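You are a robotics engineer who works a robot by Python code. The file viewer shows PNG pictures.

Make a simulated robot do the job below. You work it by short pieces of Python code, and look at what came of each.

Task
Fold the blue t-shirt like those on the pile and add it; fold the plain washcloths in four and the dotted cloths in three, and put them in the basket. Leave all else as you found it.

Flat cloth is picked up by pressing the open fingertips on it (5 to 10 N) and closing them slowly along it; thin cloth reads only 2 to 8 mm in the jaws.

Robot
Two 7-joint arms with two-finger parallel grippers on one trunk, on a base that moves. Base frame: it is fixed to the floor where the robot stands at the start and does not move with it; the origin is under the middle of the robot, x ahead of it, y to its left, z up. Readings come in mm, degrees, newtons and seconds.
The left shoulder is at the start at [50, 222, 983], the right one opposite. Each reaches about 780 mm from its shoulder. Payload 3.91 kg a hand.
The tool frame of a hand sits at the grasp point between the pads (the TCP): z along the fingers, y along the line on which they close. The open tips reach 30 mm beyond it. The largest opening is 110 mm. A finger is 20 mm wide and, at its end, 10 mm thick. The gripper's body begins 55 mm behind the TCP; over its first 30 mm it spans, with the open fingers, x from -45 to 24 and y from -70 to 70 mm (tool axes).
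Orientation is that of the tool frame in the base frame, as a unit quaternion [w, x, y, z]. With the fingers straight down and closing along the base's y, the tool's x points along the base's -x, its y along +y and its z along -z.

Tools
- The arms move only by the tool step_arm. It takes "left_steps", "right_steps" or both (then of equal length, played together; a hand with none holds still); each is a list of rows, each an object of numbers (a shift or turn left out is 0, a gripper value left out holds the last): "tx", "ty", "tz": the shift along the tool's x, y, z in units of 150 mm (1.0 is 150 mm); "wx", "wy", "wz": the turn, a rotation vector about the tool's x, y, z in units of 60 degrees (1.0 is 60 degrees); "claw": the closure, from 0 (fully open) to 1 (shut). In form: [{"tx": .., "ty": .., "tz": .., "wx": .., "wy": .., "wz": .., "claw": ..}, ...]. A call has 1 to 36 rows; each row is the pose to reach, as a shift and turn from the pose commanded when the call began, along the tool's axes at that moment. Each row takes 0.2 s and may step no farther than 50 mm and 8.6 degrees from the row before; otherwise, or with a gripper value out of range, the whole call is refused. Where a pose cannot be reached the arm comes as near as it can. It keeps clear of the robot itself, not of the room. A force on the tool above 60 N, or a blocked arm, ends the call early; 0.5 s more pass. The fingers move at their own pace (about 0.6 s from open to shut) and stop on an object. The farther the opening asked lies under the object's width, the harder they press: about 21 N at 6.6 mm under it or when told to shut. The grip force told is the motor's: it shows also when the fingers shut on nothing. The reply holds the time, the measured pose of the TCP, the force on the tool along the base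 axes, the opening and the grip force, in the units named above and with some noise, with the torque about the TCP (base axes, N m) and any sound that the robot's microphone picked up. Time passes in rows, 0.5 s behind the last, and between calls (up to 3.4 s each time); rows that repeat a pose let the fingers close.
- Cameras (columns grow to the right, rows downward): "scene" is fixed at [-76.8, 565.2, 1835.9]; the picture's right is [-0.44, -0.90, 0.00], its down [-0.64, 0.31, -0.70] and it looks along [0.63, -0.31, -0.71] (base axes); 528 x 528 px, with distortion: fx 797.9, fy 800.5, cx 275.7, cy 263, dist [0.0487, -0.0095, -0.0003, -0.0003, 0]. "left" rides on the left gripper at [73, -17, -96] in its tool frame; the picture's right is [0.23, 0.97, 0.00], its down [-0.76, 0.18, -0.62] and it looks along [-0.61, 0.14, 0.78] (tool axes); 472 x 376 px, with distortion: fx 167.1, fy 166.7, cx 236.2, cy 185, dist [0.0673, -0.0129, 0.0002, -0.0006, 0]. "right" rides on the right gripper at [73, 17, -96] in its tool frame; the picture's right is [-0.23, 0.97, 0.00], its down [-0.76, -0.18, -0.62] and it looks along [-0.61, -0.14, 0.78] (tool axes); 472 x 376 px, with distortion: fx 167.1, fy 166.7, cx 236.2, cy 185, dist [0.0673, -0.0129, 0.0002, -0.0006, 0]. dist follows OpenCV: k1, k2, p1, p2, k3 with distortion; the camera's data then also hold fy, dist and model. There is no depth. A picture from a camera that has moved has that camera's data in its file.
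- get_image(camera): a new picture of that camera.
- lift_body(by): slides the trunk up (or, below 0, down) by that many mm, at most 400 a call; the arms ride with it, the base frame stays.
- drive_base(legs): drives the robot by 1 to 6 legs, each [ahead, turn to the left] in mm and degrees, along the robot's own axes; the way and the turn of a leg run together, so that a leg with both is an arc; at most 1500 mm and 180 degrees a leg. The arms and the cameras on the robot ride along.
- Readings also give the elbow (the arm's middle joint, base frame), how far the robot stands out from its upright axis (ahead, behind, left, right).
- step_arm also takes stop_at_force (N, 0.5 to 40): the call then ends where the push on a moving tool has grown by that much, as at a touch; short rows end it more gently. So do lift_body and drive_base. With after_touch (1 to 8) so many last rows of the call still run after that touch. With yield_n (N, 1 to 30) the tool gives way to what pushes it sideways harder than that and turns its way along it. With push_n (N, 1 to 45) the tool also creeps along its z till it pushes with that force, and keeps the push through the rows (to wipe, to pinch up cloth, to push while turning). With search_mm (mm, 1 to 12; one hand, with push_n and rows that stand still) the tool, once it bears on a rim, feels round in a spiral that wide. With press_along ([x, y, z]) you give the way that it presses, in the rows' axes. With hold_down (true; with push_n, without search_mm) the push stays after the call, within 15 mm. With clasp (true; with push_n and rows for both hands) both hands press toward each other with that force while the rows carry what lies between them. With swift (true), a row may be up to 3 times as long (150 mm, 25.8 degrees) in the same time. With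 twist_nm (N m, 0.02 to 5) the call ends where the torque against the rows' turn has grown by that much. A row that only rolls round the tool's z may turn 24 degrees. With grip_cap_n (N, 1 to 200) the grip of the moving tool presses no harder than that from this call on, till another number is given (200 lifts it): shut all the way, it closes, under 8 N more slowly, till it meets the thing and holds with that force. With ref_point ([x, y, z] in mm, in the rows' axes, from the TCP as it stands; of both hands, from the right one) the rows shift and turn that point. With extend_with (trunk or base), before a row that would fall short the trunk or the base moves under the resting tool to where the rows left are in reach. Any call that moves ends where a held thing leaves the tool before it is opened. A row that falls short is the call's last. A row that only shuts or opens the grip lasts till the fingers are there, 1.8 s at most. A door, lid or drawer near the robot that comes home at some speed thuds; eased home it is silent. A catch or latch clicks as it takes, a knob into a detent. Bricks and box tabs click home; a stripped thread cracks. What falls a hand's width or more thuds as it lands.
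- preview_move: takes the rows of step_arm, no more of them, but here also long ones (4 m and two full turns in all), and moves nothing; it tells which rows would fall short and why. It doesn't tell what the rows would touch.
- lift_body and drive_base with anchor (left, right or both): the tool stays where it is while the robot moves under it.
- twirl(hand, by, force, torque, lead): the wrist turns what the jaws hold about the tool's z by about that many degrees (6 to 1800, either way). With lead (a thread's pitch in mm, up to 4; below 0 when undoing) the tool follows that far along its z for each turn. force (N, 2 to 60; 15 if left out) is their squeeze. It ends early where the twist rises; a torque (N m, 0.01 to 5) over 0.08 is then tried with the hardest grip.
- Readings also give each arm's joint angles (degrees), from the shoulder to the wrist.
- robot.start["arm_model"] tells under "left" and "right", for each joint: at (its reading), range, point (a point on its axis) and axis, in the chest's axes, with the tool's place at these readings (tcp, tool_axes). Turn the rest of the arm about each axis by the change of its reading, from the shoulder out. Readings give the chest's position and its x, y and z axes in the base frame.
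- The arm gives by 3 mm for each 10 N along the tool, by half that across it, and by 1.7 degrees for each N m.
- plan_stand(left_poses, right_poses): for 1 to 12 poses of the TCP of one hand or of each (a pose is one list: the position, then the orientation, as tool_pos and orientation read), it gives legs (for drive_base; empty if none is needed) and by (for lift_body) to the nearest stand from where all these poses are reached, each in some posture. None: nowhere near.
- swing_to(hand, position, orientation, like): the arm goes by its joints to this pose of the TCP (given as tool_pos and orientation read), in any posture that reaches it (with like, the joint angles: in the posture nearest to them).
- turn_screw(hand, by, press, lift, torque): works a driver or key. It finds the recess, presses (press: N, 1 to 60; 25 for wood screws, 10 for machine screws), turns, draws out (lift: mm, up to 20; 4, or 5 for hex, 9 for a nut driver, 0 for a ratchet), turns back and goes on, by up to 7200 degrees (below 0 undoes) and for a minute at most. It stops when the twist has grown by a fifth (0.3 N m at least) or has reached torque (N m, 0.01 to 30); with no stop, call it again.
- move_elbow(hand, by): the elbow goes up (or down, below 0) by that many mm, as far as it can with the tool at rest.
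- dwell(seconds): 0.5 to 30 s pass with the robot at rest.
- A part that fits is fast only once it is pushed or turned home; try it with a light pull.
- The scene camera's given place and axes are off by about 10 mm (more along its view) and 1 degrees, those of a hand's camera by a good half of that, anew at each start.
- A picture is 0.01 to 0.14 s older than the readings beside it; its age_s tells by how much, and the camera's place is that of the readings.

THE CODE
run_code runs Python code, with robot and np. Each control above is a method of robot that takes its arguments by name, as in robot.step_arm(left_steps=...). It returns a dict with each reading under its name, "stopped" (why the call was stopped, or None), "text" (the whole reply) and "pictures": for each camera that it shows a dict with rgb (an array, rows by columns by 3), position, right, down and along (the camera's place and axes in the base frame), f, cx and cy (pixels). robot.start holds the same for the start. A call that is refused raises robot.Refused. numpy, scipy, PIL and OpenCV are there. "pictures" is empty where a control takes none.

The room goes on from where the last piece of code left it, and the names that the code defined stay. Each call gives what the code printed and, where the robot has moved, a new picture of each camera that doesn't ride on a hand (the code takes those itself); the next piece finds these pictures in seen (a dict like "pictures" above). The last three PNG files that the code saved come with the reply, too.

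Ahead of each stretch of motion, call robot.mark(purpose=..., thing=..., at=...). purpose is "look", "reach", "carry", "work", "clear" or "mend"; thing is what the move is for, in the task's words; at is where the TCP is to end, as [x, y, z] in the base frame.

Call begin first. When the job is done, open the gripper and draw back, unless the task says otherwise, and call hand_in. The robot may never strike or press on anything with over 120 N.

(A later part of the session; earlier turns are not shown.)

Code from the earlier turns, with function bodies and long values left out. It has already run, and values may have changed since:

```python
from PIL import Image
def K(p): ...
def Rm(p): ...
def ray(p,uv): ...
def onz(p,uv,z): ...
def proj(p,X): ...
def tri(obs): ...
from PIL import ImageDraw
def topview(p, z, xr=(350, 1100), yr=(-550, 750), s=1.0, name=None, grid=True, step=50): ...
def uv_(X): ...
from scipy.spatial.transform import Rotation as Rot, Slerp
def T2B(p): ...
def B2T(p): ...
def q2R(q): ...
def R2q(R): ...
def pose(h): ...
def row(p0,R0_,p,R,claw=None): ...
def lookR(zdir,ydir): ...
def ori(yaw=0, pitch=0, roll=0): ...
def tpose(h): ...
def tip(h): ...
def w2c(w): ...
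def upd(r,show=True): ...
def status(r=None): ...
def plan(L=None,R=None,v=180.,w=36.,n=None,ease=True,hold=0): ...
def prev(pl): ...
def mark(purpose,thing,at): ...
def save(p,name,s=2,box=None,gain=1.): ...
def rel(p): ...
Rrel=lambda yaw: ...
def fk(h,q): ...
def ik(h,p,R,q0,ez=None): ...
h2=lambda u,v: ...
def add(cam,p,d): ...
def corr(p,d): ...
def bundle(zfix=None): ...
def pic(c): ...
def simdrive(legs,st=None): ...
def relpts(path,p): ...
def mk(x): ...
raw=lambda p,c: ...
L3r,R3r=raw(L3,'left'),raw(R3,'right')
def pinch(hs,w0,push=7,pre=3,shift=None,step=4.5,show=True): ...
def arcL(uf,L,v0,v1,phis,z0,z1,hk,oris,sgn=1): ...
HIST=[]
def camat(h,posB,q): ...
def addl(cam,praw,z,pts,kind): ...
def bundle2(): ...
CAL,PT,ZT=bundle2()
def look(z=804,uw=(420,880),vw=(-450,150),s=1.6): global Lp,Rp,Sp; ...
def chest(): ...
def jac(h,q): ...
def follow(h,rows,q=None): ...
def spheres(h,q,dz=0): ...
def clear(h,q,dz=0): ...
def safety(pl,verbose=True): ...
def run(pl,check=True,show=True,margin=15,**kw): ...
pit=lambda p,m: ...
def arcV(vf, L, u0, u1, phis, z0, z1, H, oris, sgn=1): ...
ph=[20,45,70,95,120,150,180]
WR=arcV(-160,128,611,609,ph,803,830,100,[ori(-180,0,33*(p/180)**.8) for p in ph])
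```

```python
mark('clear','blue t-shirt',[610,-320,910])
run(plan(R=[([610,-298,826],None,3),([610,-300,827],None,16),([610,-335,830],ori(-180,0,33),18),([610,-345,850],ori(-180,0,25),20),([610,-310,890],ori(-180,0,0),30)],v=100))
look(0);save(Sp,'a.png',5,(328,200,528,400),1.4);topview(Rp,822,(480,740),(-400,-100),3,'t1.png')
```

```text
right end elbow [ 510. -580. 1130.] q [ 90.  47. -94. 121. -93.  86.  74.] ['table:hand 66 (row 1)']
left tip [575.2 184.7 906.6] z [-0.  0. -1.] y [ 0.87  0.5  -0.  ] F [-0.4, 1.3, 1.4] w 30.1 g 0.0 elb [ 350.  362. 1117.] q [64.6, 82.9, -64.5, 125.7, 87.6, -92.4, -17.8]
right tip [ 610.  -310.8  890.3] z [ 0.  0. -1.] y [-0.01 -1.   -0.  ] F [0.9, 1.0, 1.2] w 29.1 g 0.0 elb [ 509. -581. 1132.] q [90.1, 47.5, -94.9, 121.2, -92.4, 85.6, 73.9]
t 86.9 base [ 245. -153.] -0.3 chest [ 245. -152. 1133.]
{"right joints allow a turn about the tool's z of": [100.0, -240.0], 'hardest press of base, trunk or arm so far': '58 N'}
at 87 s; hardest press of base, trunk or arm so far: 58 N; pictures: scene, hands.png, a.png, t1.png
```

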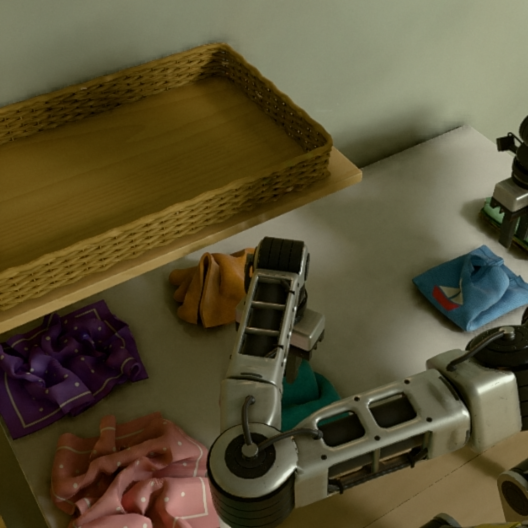

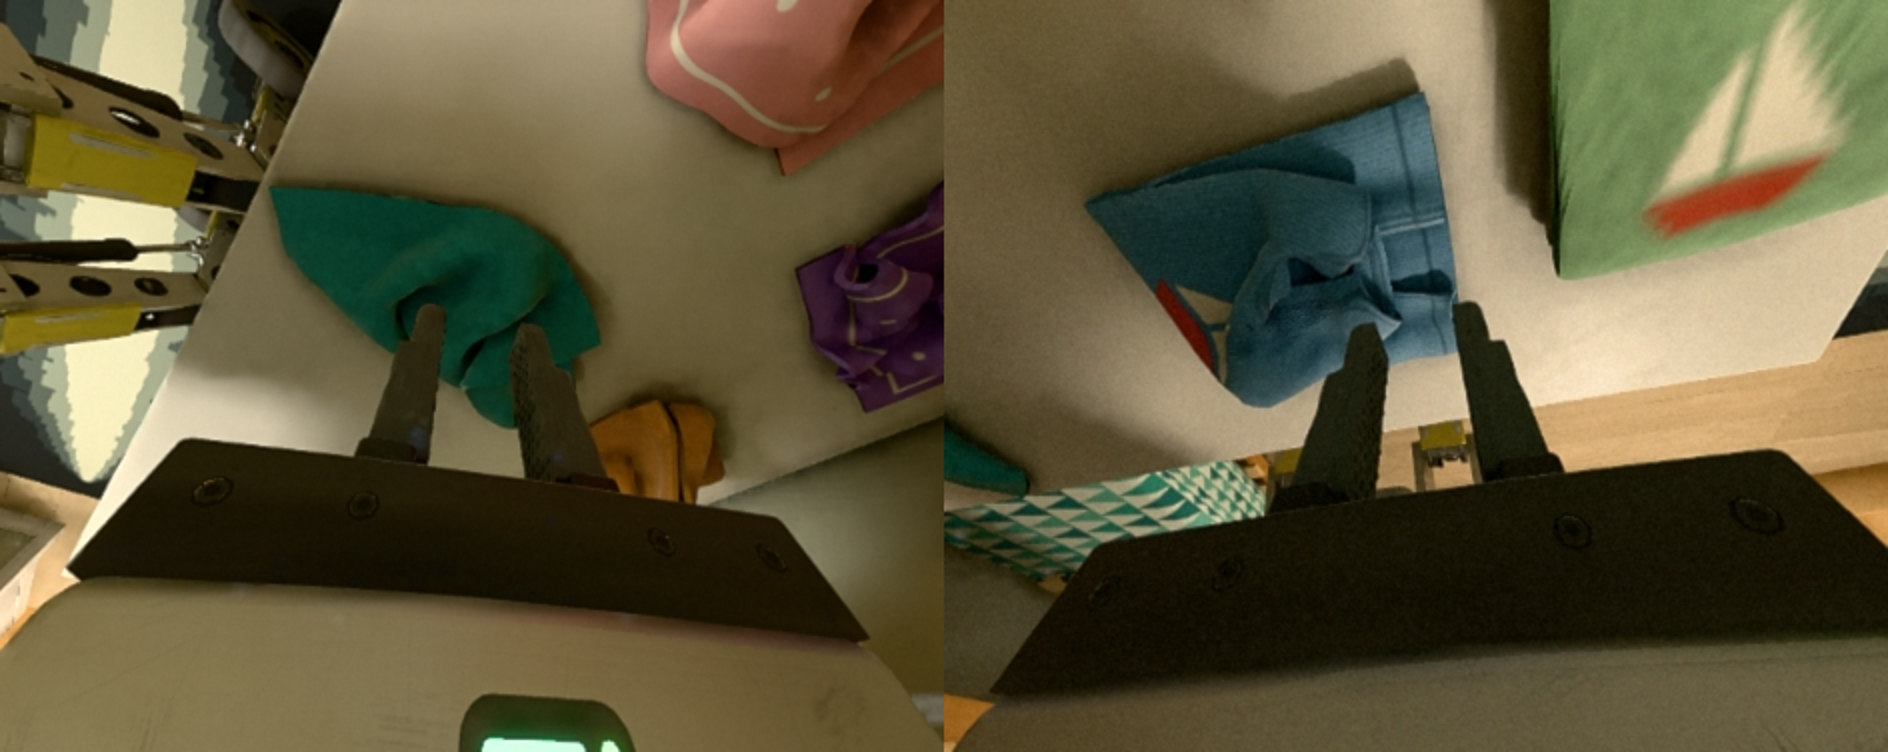

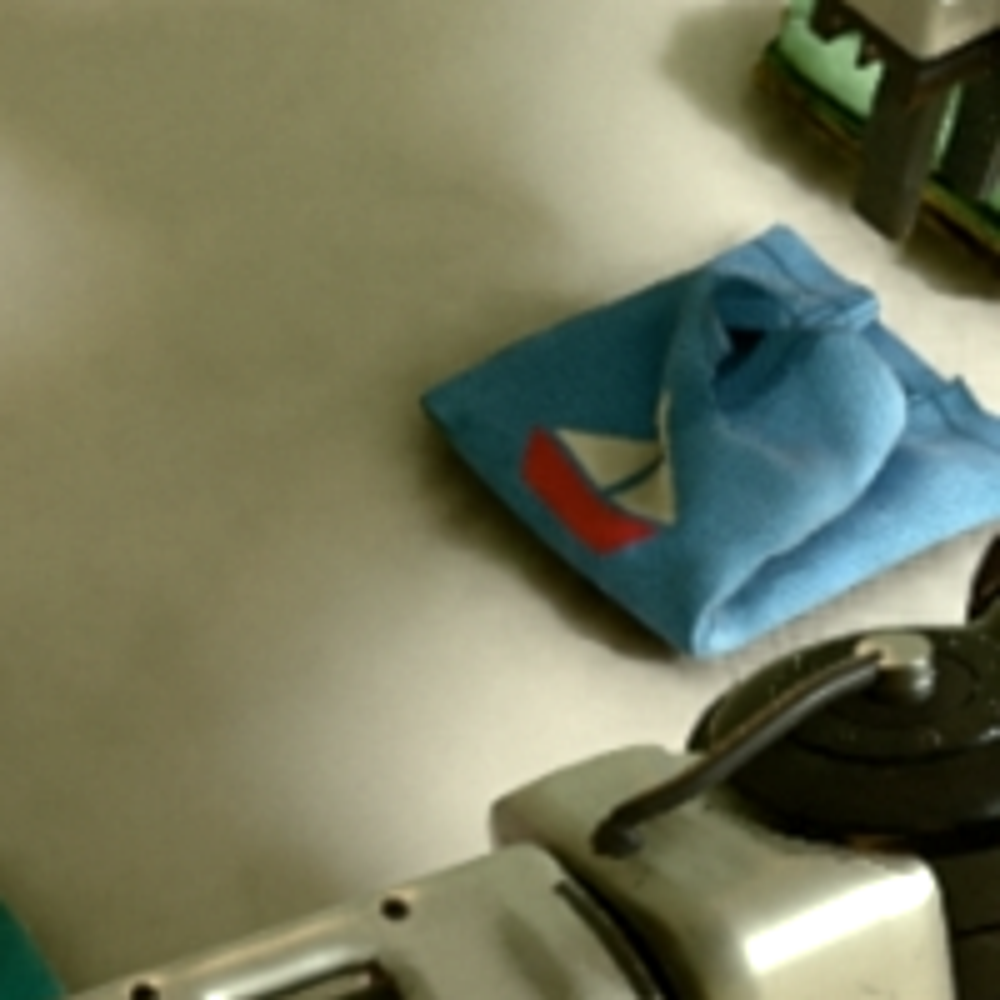

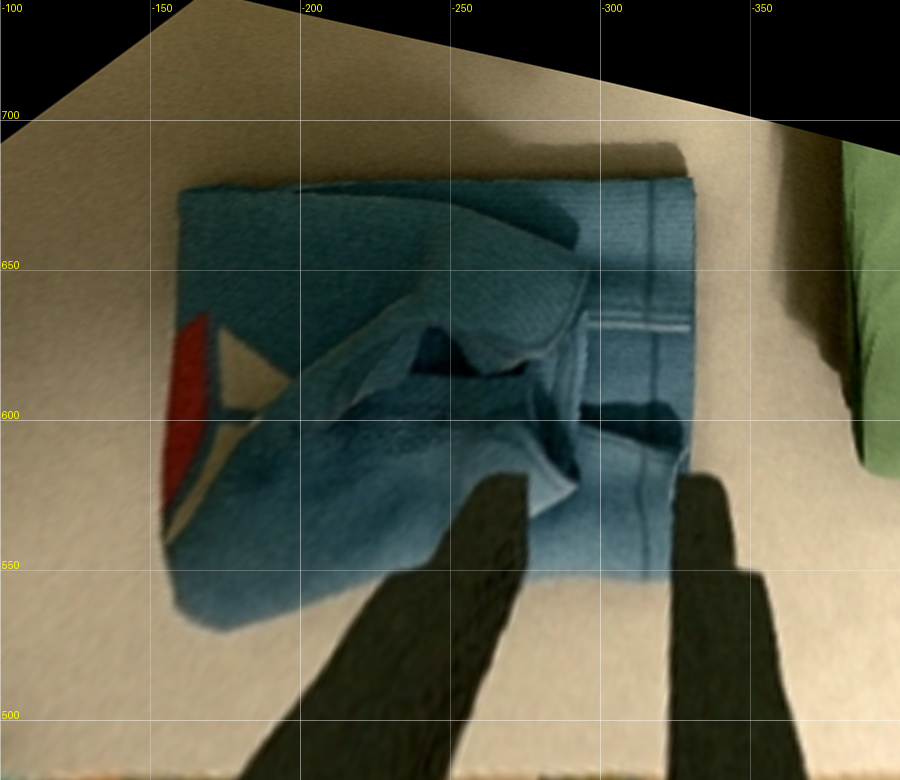

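```python
def avgpic(c,n=6):
    ps=[pic(c) for _ in range(n)];p=dict(ps[0]);p['rgb']=np.mean([q['rgb'] for q in ps],0).round().astype(np.uint8);return p
def zoom(p,box,s,name,gain=1.,gamma=1.,step=10):
    a=(np.clip(p['rgb']/255.*gain,0,1)**gamma*255).astype(np.uint8)
    im=Image.fromarray(a).crop(box);im=im.resize((int(im.width*s),int(im.height*s)),Image.BICUBIC);d=ImageDraw.Draw(im,'RGBA')
    for x in range(-(-box[0]//step)*step,box[2],step):
        X=(x-box[0]+.5)*s;d.line([(X,0),(X,8)],fill='yellow');d.text((X+2,8),str(x),fill='yellow')
        for y in range(-(-box[1]//step)*step,box[3],step):
            Y=(y-box[1]+.5)*s;d.ellipse([X-1,Y-1,X+1,Y+1],fill=(255,255,0,150))
    for y in range(-(-box[1]//step)*step,box[3],step):
        Y=(y-box[1]+.5)*s;d.line([(0,Y),(8,Y)],fill='yellow');d.text((10,Y-5),str(y),fill='yellow')
    im.save(name)
Ra,Sa=avgpic('right'),avgpic('scene')
zoom(Ra,(110,60,270,215),7,'a.png',2.0);zoom(Sa,(408,235,528,340),9,'b.png',1.6)
```

```text
at 87 s; hardest press of base, trunk or arm so far: 58 N; pictures: a.png, b.png
```

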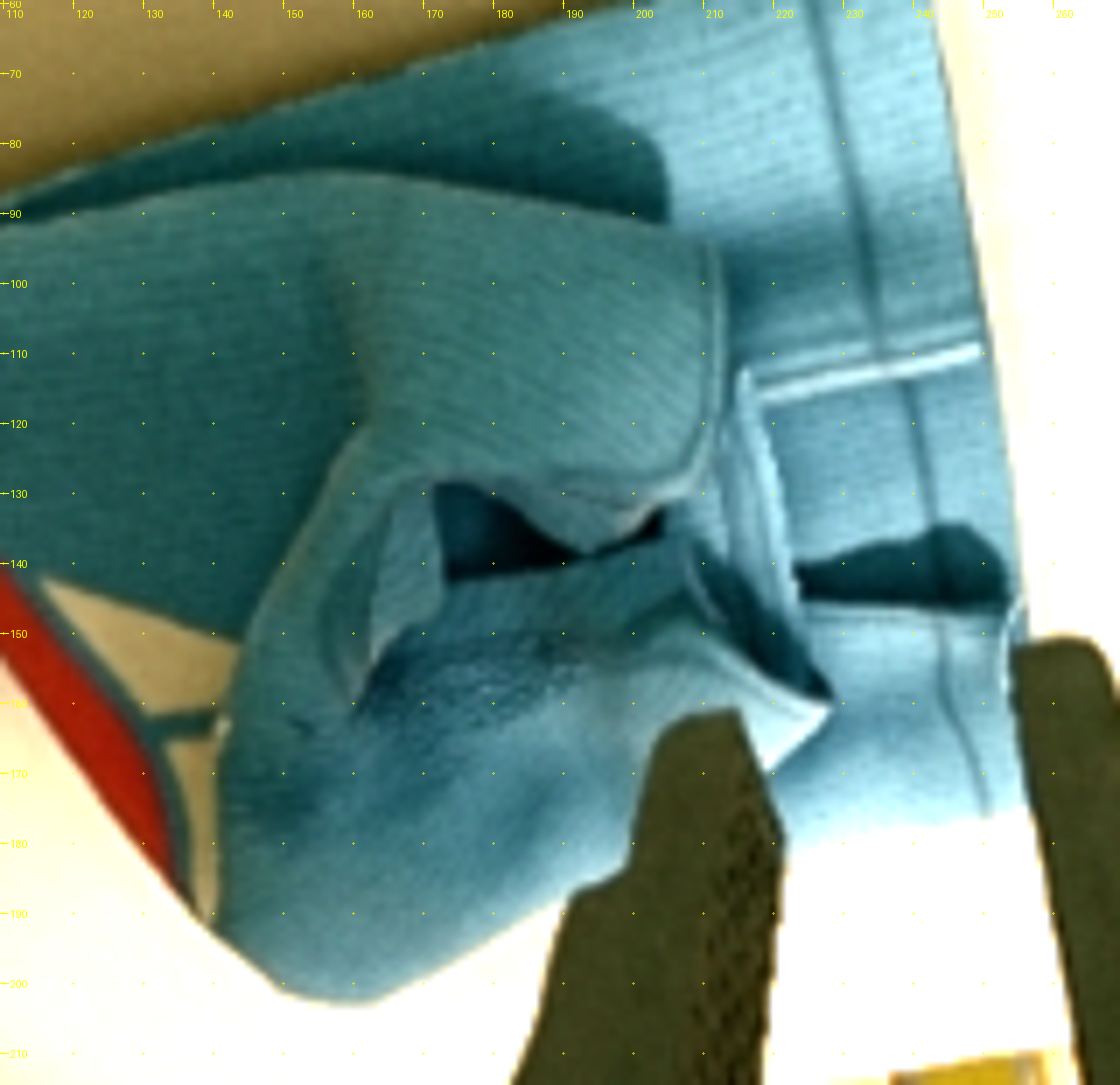

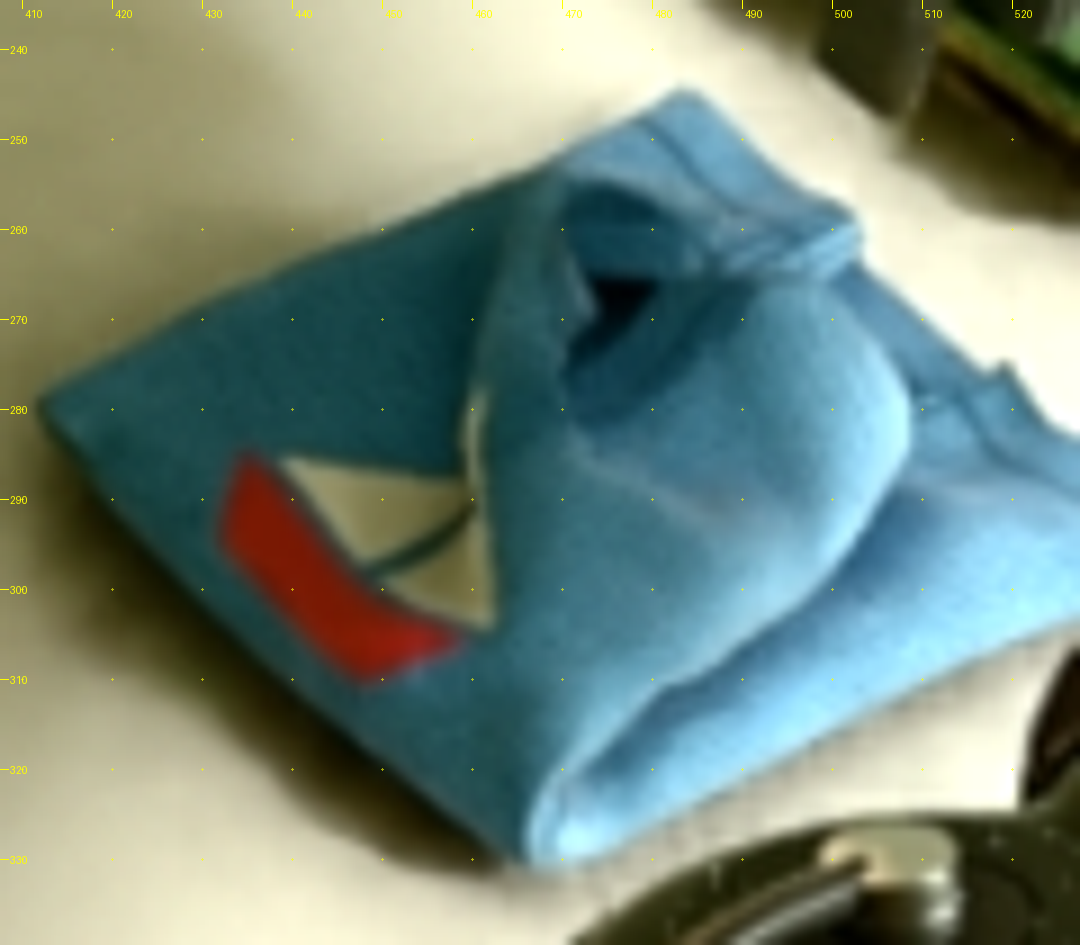

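```python
for n,a,b in [('scoop',(160,159),(471,284)),('far kink',(170,128),(470,256)),('tab',(172,145),(473,269)),('near neck',(207,137),(487,265)),('near sh',(227,160),(498,268)),('sail',(116,142),(439,285.5)),('mast',(141,163),(460,291)),('far sh',(212,95),(479,250)),('far neck tip',(193,138),(484,262)),('rim',(185,141),(476,267))]:
    print(n,tri([(Ra,a),(Sa,b)]))
for z in(830,840,850): print(z,[onz(Ra,a,z)[:2].round(0).tolist() for a in[(212,95),(207,128),(193,138),(170,128),(160,159),(185,141),(207,137),(227,160),(216,113),(222,145)]])
print(Ra['position'])
```

```text
scoop (array([ 603.9, -222.2,  837.2]), [np.float64(3.1), np.float64(3.1)])
far kink (array([ 641.1, -255.4,  853.6]), [np.float64(1.0), np.float64(1.0)])
tab (array([ 621.5, -245.2,  844.5]), [np.float64(0.0), np.float64(0.0)])
near neck (array([ 619.7, -280.1,  836.5]), [np.float64(1.5), np.float64(1.5)])
near sh (array([ 596.8, -290.4,  843.8]), [np.float64(7.5), np.float64(7.5)])
sail (array([ 632.7, -181.2,  829.9]), [np.float64(0.3), np.float64(0.3)])
mast (array([ 603.2, -197.2,  835.2]), [np.float64(3.2), np.float64(3.2)])
far sh (array([ 655.8, -297.1,  833.7]), [np.float64(2.6), np.float64(2.6)])
far neck tip (array([ 623.5, -270.5,  846.4]), [np.float64(1.0), np.float64(1.0)])
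rim (array([ 623. , -257.2,  840.9]), [np.float64(2.1), np.float64(2.1)])
830 [[653.0, -298.0], [625.0, -283.0], [619.0, -264.0], [634.0, -245.0], [603.0, -216.0], [617.0, -254.0], [616.0, -279.0], [583.0, -293.0], [637.0, -297.0], [603.0, -292.0]]
840 [[655.0, -300.0], [629.0, -285.0], [622.0, -268.0], [637.0, -250.0], [608.0, -222.0], [621.0, -258.0], [620.0, -282.0], [589.0, -295.0], [640.0, -298.0], [608.0, -294.0]]
850 [[656.0, -301.0], [632.0, -288.0], [626.0, -271.0], [639.0, -254.0], [612.0, -228.0], [625.0, -262.0], [623.0, -285.0], [594.0, -297.0], [642.0, -300.0], [612.0, -296.0]]
[ 679.70961621 -327.79252992 1007.29772833]
at 87 s; hardest press of base, trunk or arm so far: 58 N; pictures: none, as the robot has not moved
```

```python
mark('mend','blue t-shirt',[626,-262,895])
run(plan(R=[([627,-261,868],ori(-90),0)],v=120,w=42))
look(0);Ra=avgpic('right');zoom(Ra,(160,90,320,245),7,'a.png',1.6)
print(proj(Ra,[[627,-261,z] for z in(850,840,830,816)]).round(0))
```

```text
right end elbow [ 545. -535. 1125.] q [ 89.  36. -97. 114. -94.  83. -13.] []
left tip [575.2 184.8 906.7] z [-0.  0. -1.] y [ 0.87  0.5  -0.  ] F [-0.8, 0.5, 2.6] w 30.1 g 0.1 elb [ 350.  362. 1119.] q [64.5, 82.9, -64.6, 125.7, 87.5, -92.2, -17.8]
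right tip [ 626.6 -260.8  867.8] z [-0.01 -0.   -1.  ] y [ 1.    0.   -0.01] F [0.6, 0.5, 0.1] w 0.0 g 15.6 elb [ 545. -535. 1123.] q [87.9, 36.1, -96.7, 113.1, -94.3, 83.5, -12.9]
t 89.7 base [ 245. -153.] -0.3 chest [ 245. -152. 1134.]
{"right joints allow a turn about the tool's z of": [180.0, -160.0], 'hardest press of base, trunk or arm so far': '58 N'}
[[238. 155.]
 [238. 150.]
 [238. 145.]
 [238. 139.]]
at 90 s; hardest press of base, trunk or arm so far: 58 N; pictures: scene, hands.png, a.png
```

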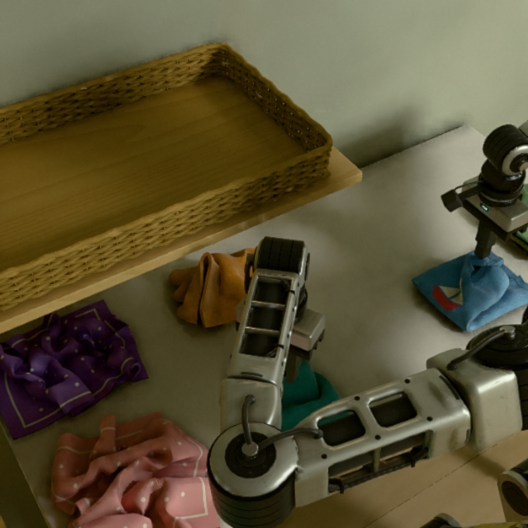

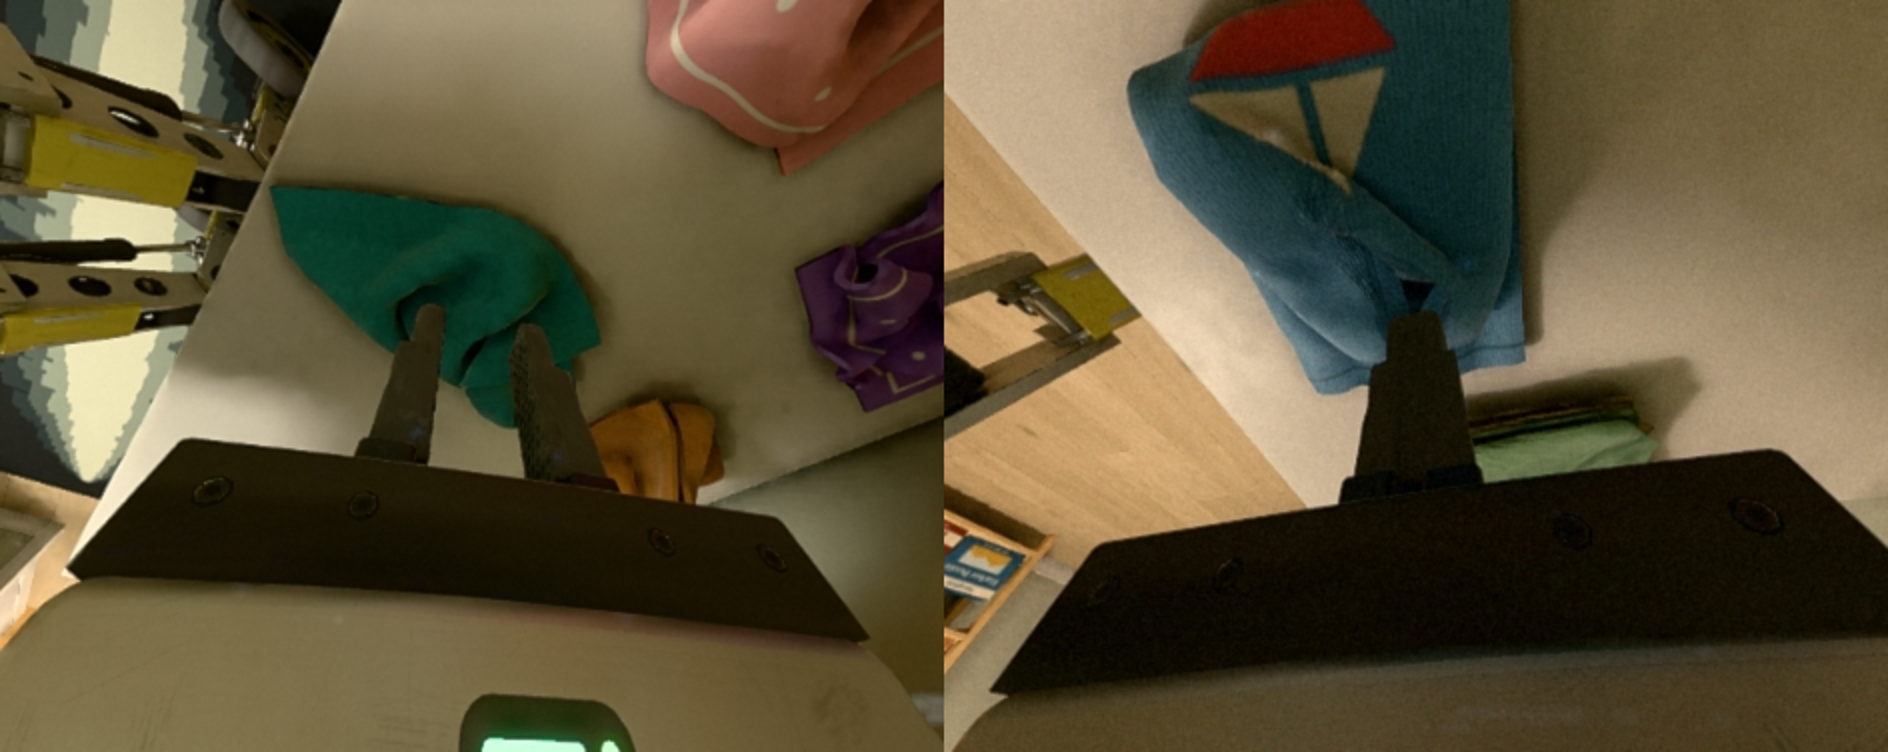

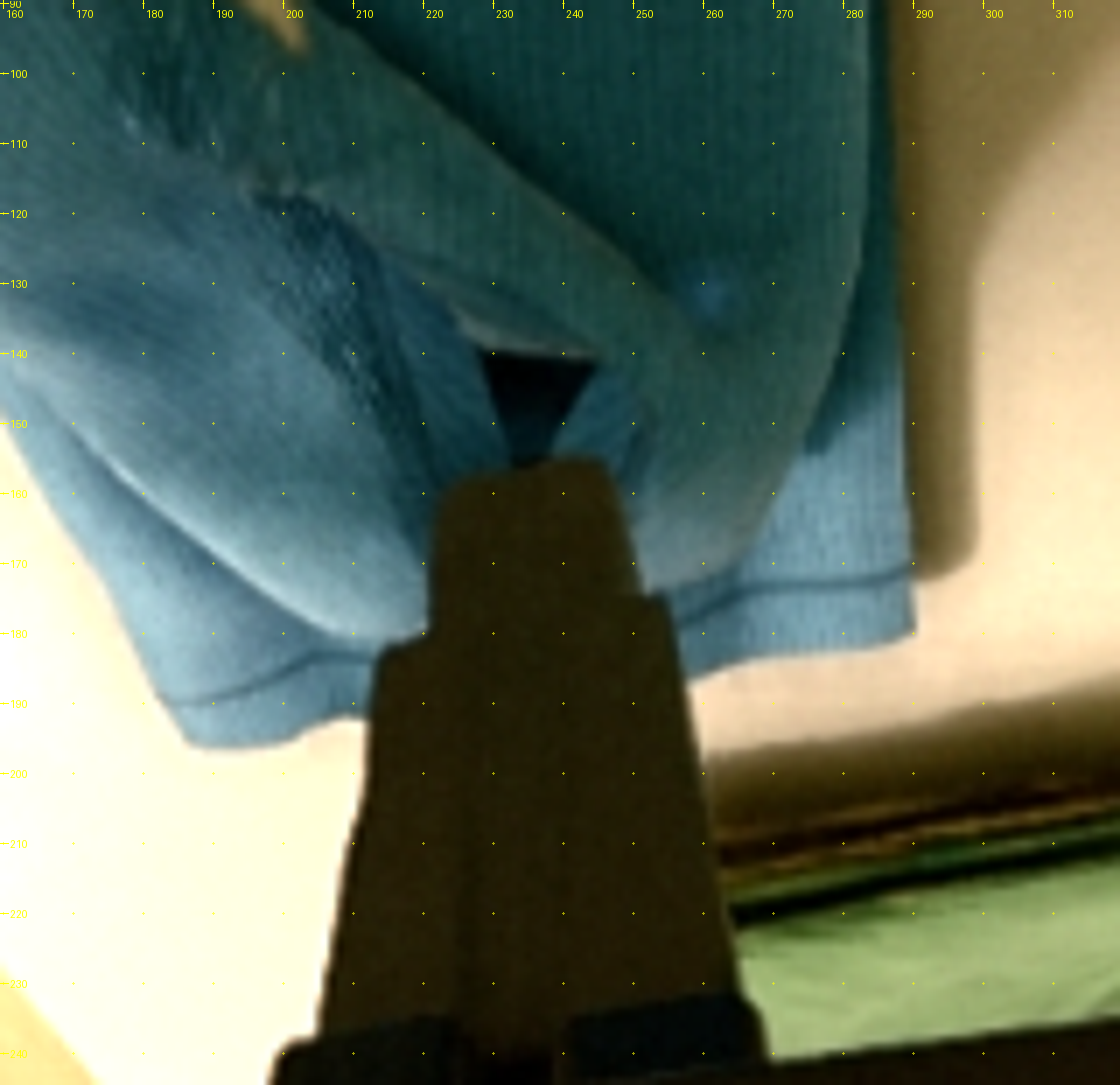

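```python
mark('mend','blue t-shirt',[610,-300,846])
run(plan(R=[([626,-261,845],None,0),([626,-263,818],None,0),([620,-272,816],None,30),([612,-288,815],None,62),([609,-302,815],None,76)],v=60))
look(0);save(Sp,'a.png',5,(328,200,528,400),1.4);topview(Rp,822,(480,740),(-400,-100),3,'t1.png')
```

```text
right end elbow [ 520. -567. 1102.] q [  83.   44. -102.  117. -102.   78.  -15.] []
left tip [575.1 185.  906.7] z [-0.  0. -1.] y [ 0.87  0.5  -0.  ] F [-0.7, 0.4, 2.6] w 30.1 g 0.1 elb [ 350.  362. 1119.] q [64.5, 82.9, -64.6, 125.7, 87.5, -92.2, -17.8]
right tip [ 609.3 -301.4  815. ] z [-0.01  0.   -1.  ] y [ 1.    0.01 -0.01] F [0.2, 1.7, 2.0] w 75.7 g 0.0 elb [ 519. -569. 1099.] q [82.1, 44.0, -101.1, 117.2, -102.6, 77.9, -15.5]
t 91.8 base [ 245. -153.] -0.3 chest [ 245. -152. 1134.]
{"right joints allow a turn about the tool's z of": [190.0, -160.0], 'hardest press of base, trunk or arm so far': '58 N'}
at 92 s; hardest press of base, trunk or arm so far: 58 N; pictures: scene, hands.png, a.png, t1.png
```

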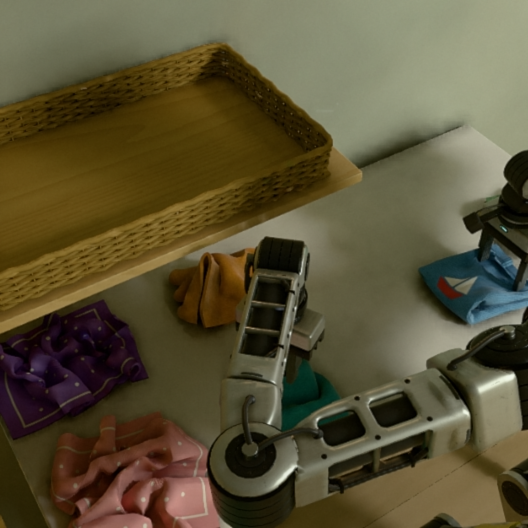

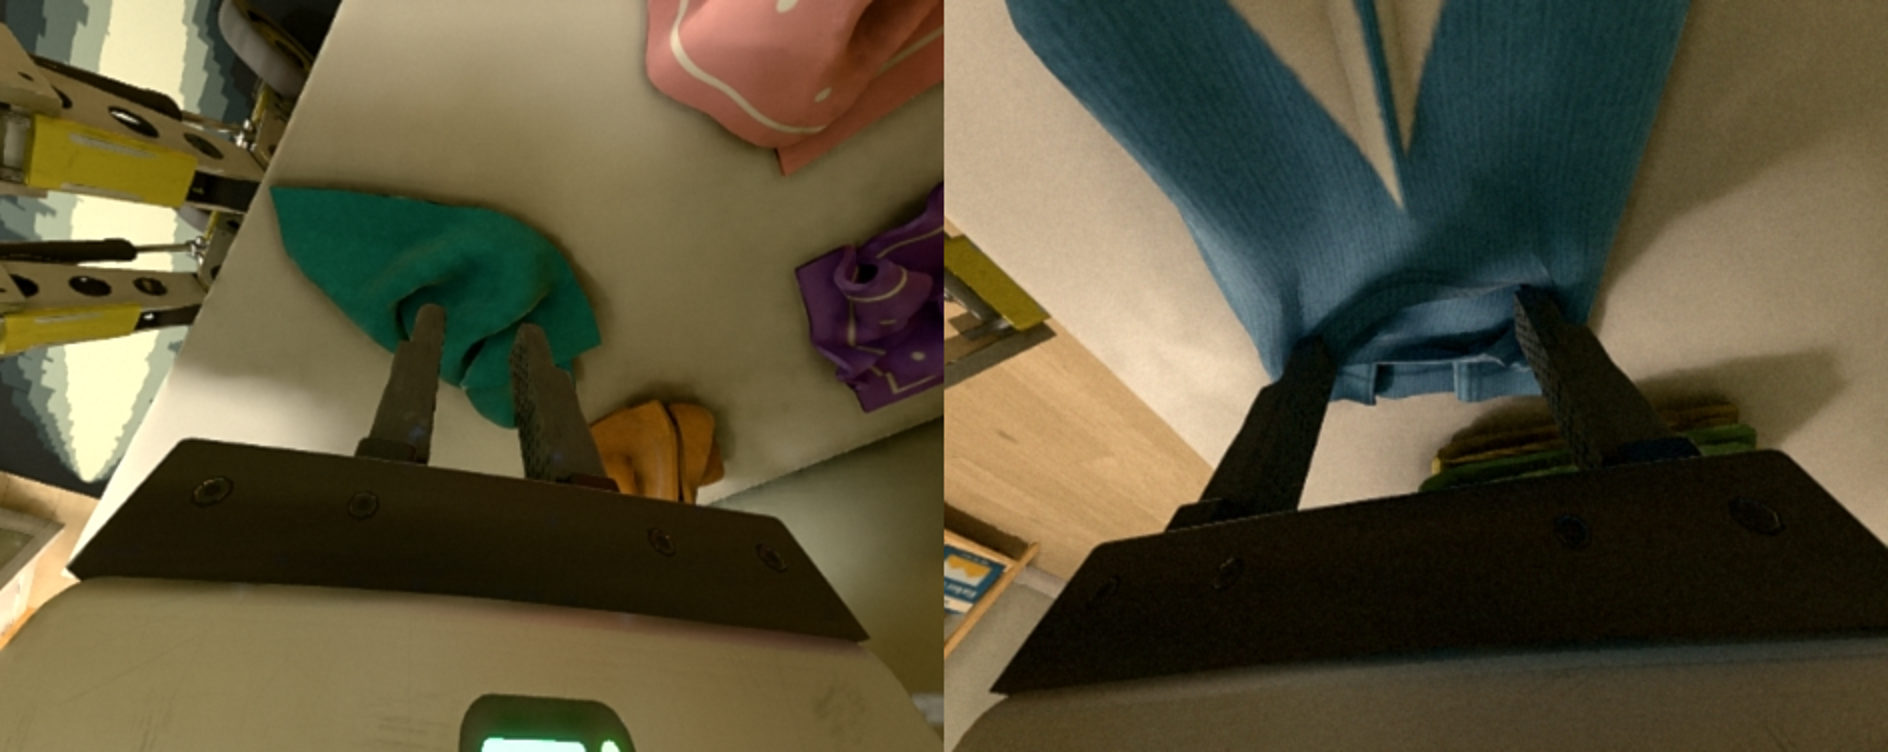

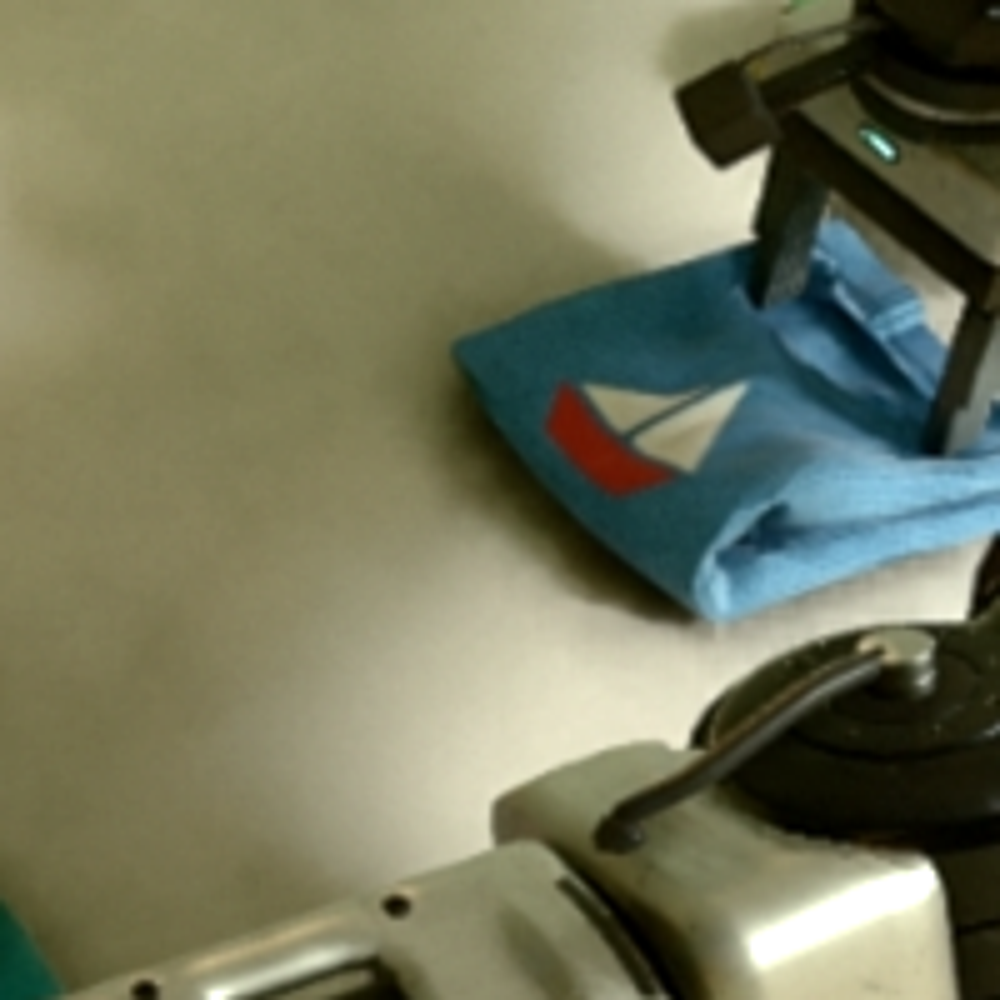

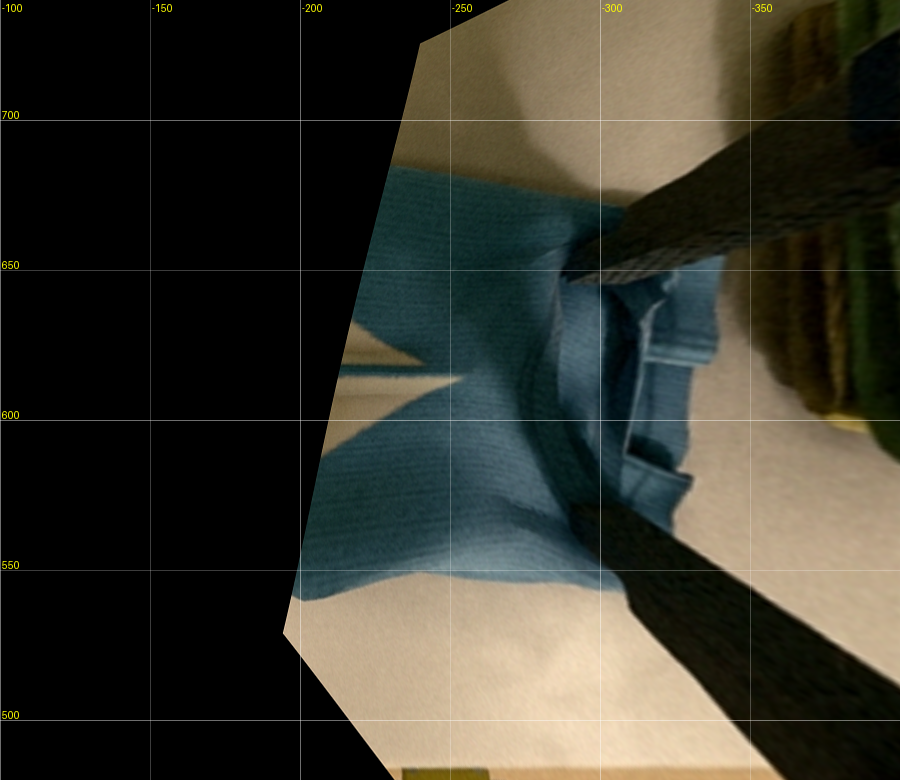

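```python
mark('clear','blue t-shirt',[570,-300,910])
run(plan(R=[([609,-301,819],None,60),([609,-300,850],None,50),([580,-300,885],ori(-180),46)],v=120,w=42))
look(0);Ra,Sa=avgpic('right'),avgpic('scene');topview(Ra,818,(480,780),(-420,-120),3,'t1.png');topview(Sa,818,(480,780),(-420,-120),3,'t2.png')
```

```text
right end elbow [ 511. -579. 1123.] q [ 87.  47. -94. 127. -95.  87.  80.] []
left tip [575.2 184.8 906.7] z [-0.  0. -1.] y [ 0.87  0.5  -0.  ] F [-1.5, 1.1, 2.5] w 30.1 g 0.0 elb [ 350.  362. 1117.] q [64.7, 82.9, -64.5, 125.7, 87.7, -92.5, -17.8]
right tip [ 580.  -299.8  884.9] z [ 0.  0. -1.] y [-0.01 -1.    0.  ] F [-0.6, 1.8, 1.1] w 46.8 g 0.1 elb [ 511. -580. 1126.] q [88.6, 47.0, -94.5, 127.1, -94.1, 86.2, 80.5]
t 95.5 base [ 245. -153.] -0.3 chest [ 245. -152. 1133.]
{"right joints allow a turn about the tool's z of": [90.0, -250.0], 'hardest press of base, trunk or arm so far': '58 N'}
at 95 s; hardest press of base, trunk or arm so far: 58 N; pictures: scene, hands.png, t1.png, t2.png
```

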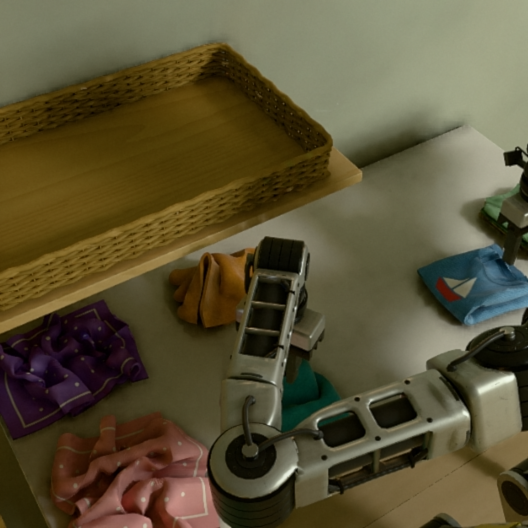

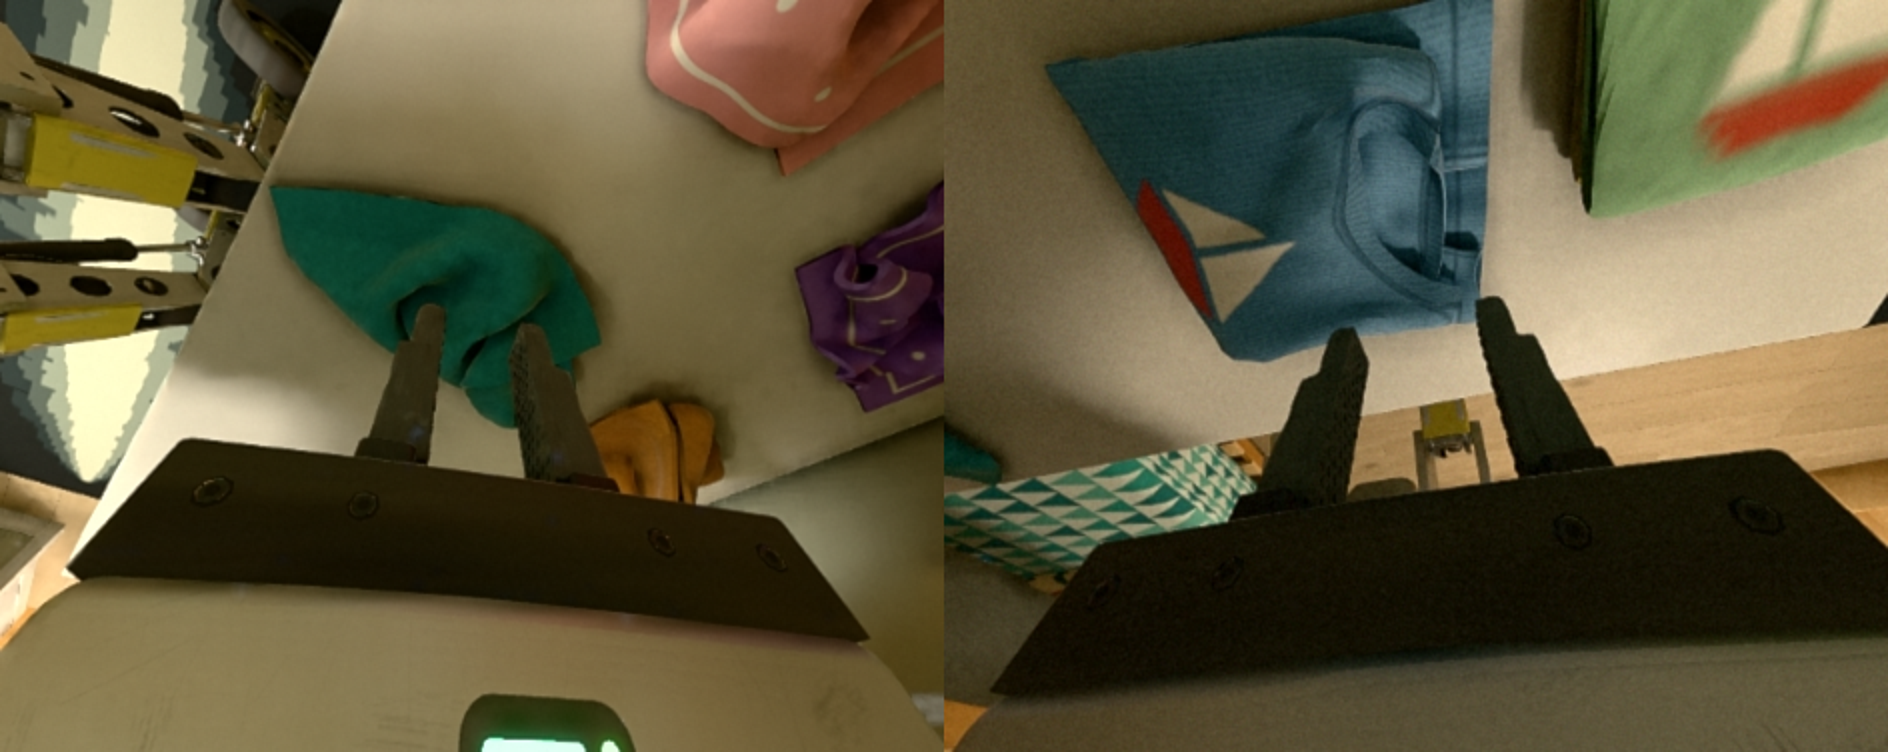

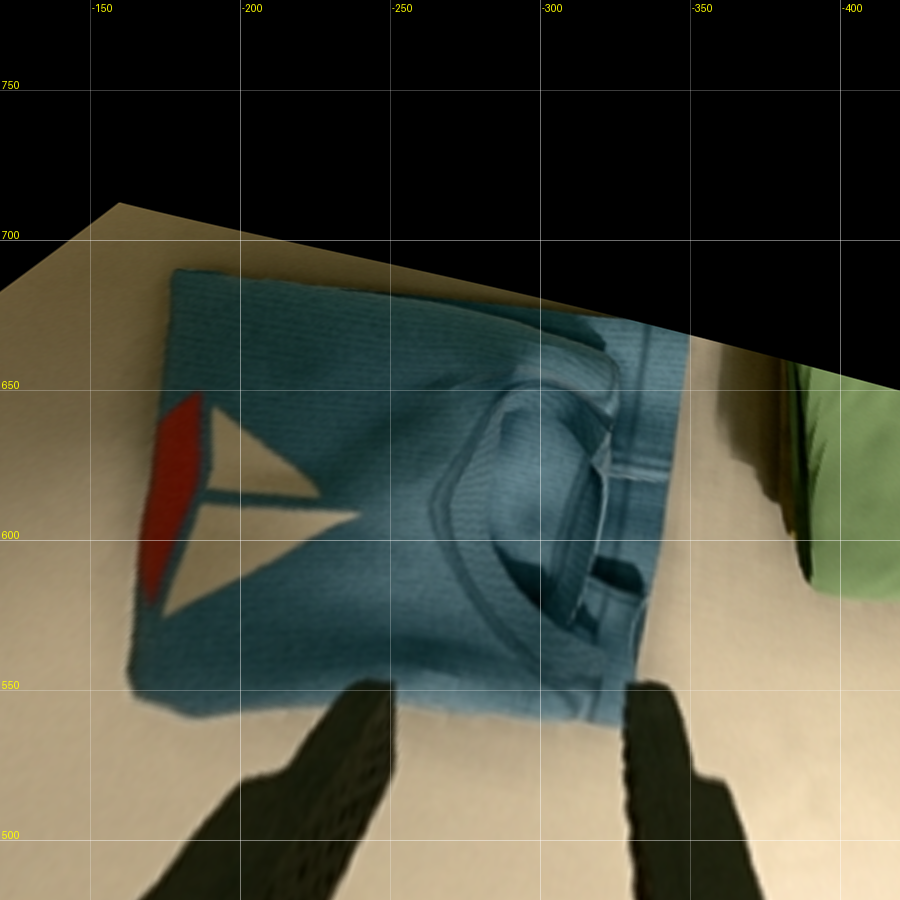

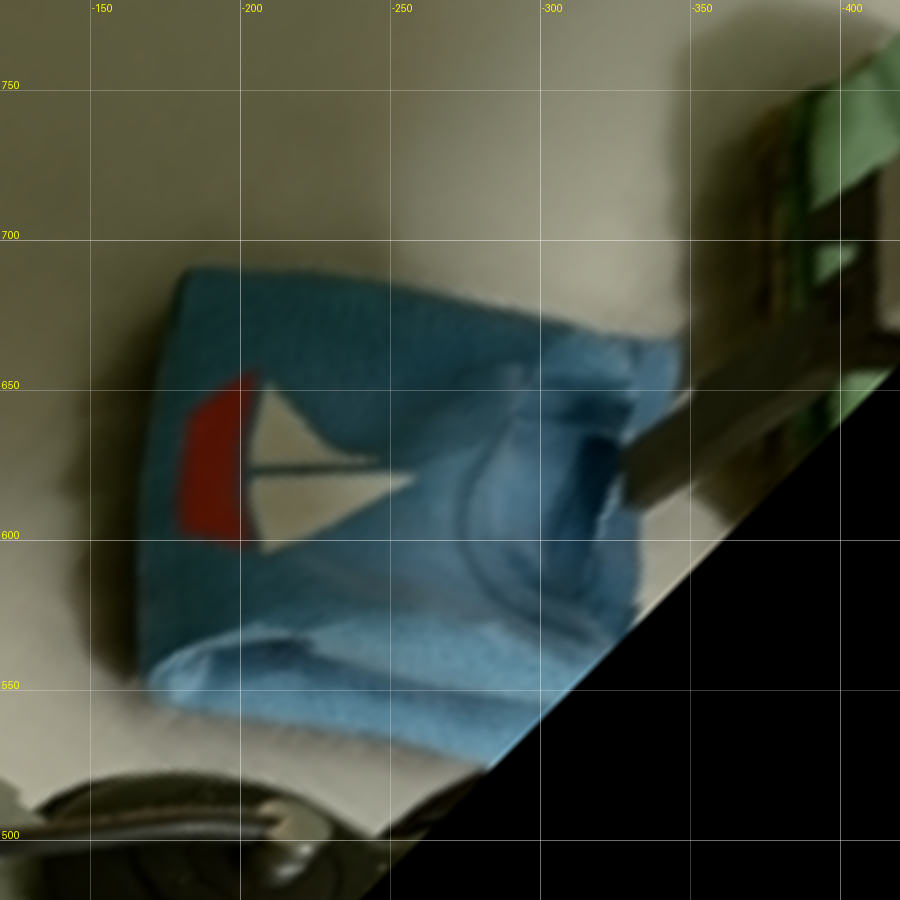

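```python
R3=corr(R3r,CAL['right'])
hs=[H for H in HIST if 80<H['t']<88]
a=[np.array(topview(p,836,(540,820),(-570,-340),2.6)) for p in (R3,[H for H in HIST if 35<H['t']<37][0]['right'],hs[-1]['right'])]
Image.fromarray(np.hstack(a)).save('t1.png')
YP=-186.3
oL=Rot.from_euler('z',-6.3,degrees=True)*ori(-180,-8);oR=Rot.from_euler('z',-6.3,degrees=True)*ori(-180,22)
pl=plan(L=[([570,60,900],ori(-90),40),([590,-130,885],ori(-140),50),([657,-289,865],oL,56)],R=[([560,-295,880],ori(-182,10),50),([552,-290,872],ori(-184,20),54),([560,-282,865],oR,56)],v=200,w=42)
safety(pl);prev(pl)
```

```text
left end elbow [ 572.  -28. 1075.] q [  78.  -15.  -82.   56.   81.  -96. -116.] ['shelf:fore 29 (row 14)', 'basketfront:elbow 50 (row 15)']
  right end elbow [ 532. -552. 1101.] q [  83.   40. -101.  142. -125.   93.  110.] []
rows 17 | right hand would fall short: row 10, 11, 12, 13, 14, 15 (row 10: joint 4 at its end (1 is at the shoulder); short by 4.0 mm and 3.0 degrees; another posture of the arm reaches the last pose; with extend_with the robot looks for a place from which the rows are in reach)
at 95 s; hardest press of base, trunk or arm so far: 58 N; pictures: scene, t1.png
```

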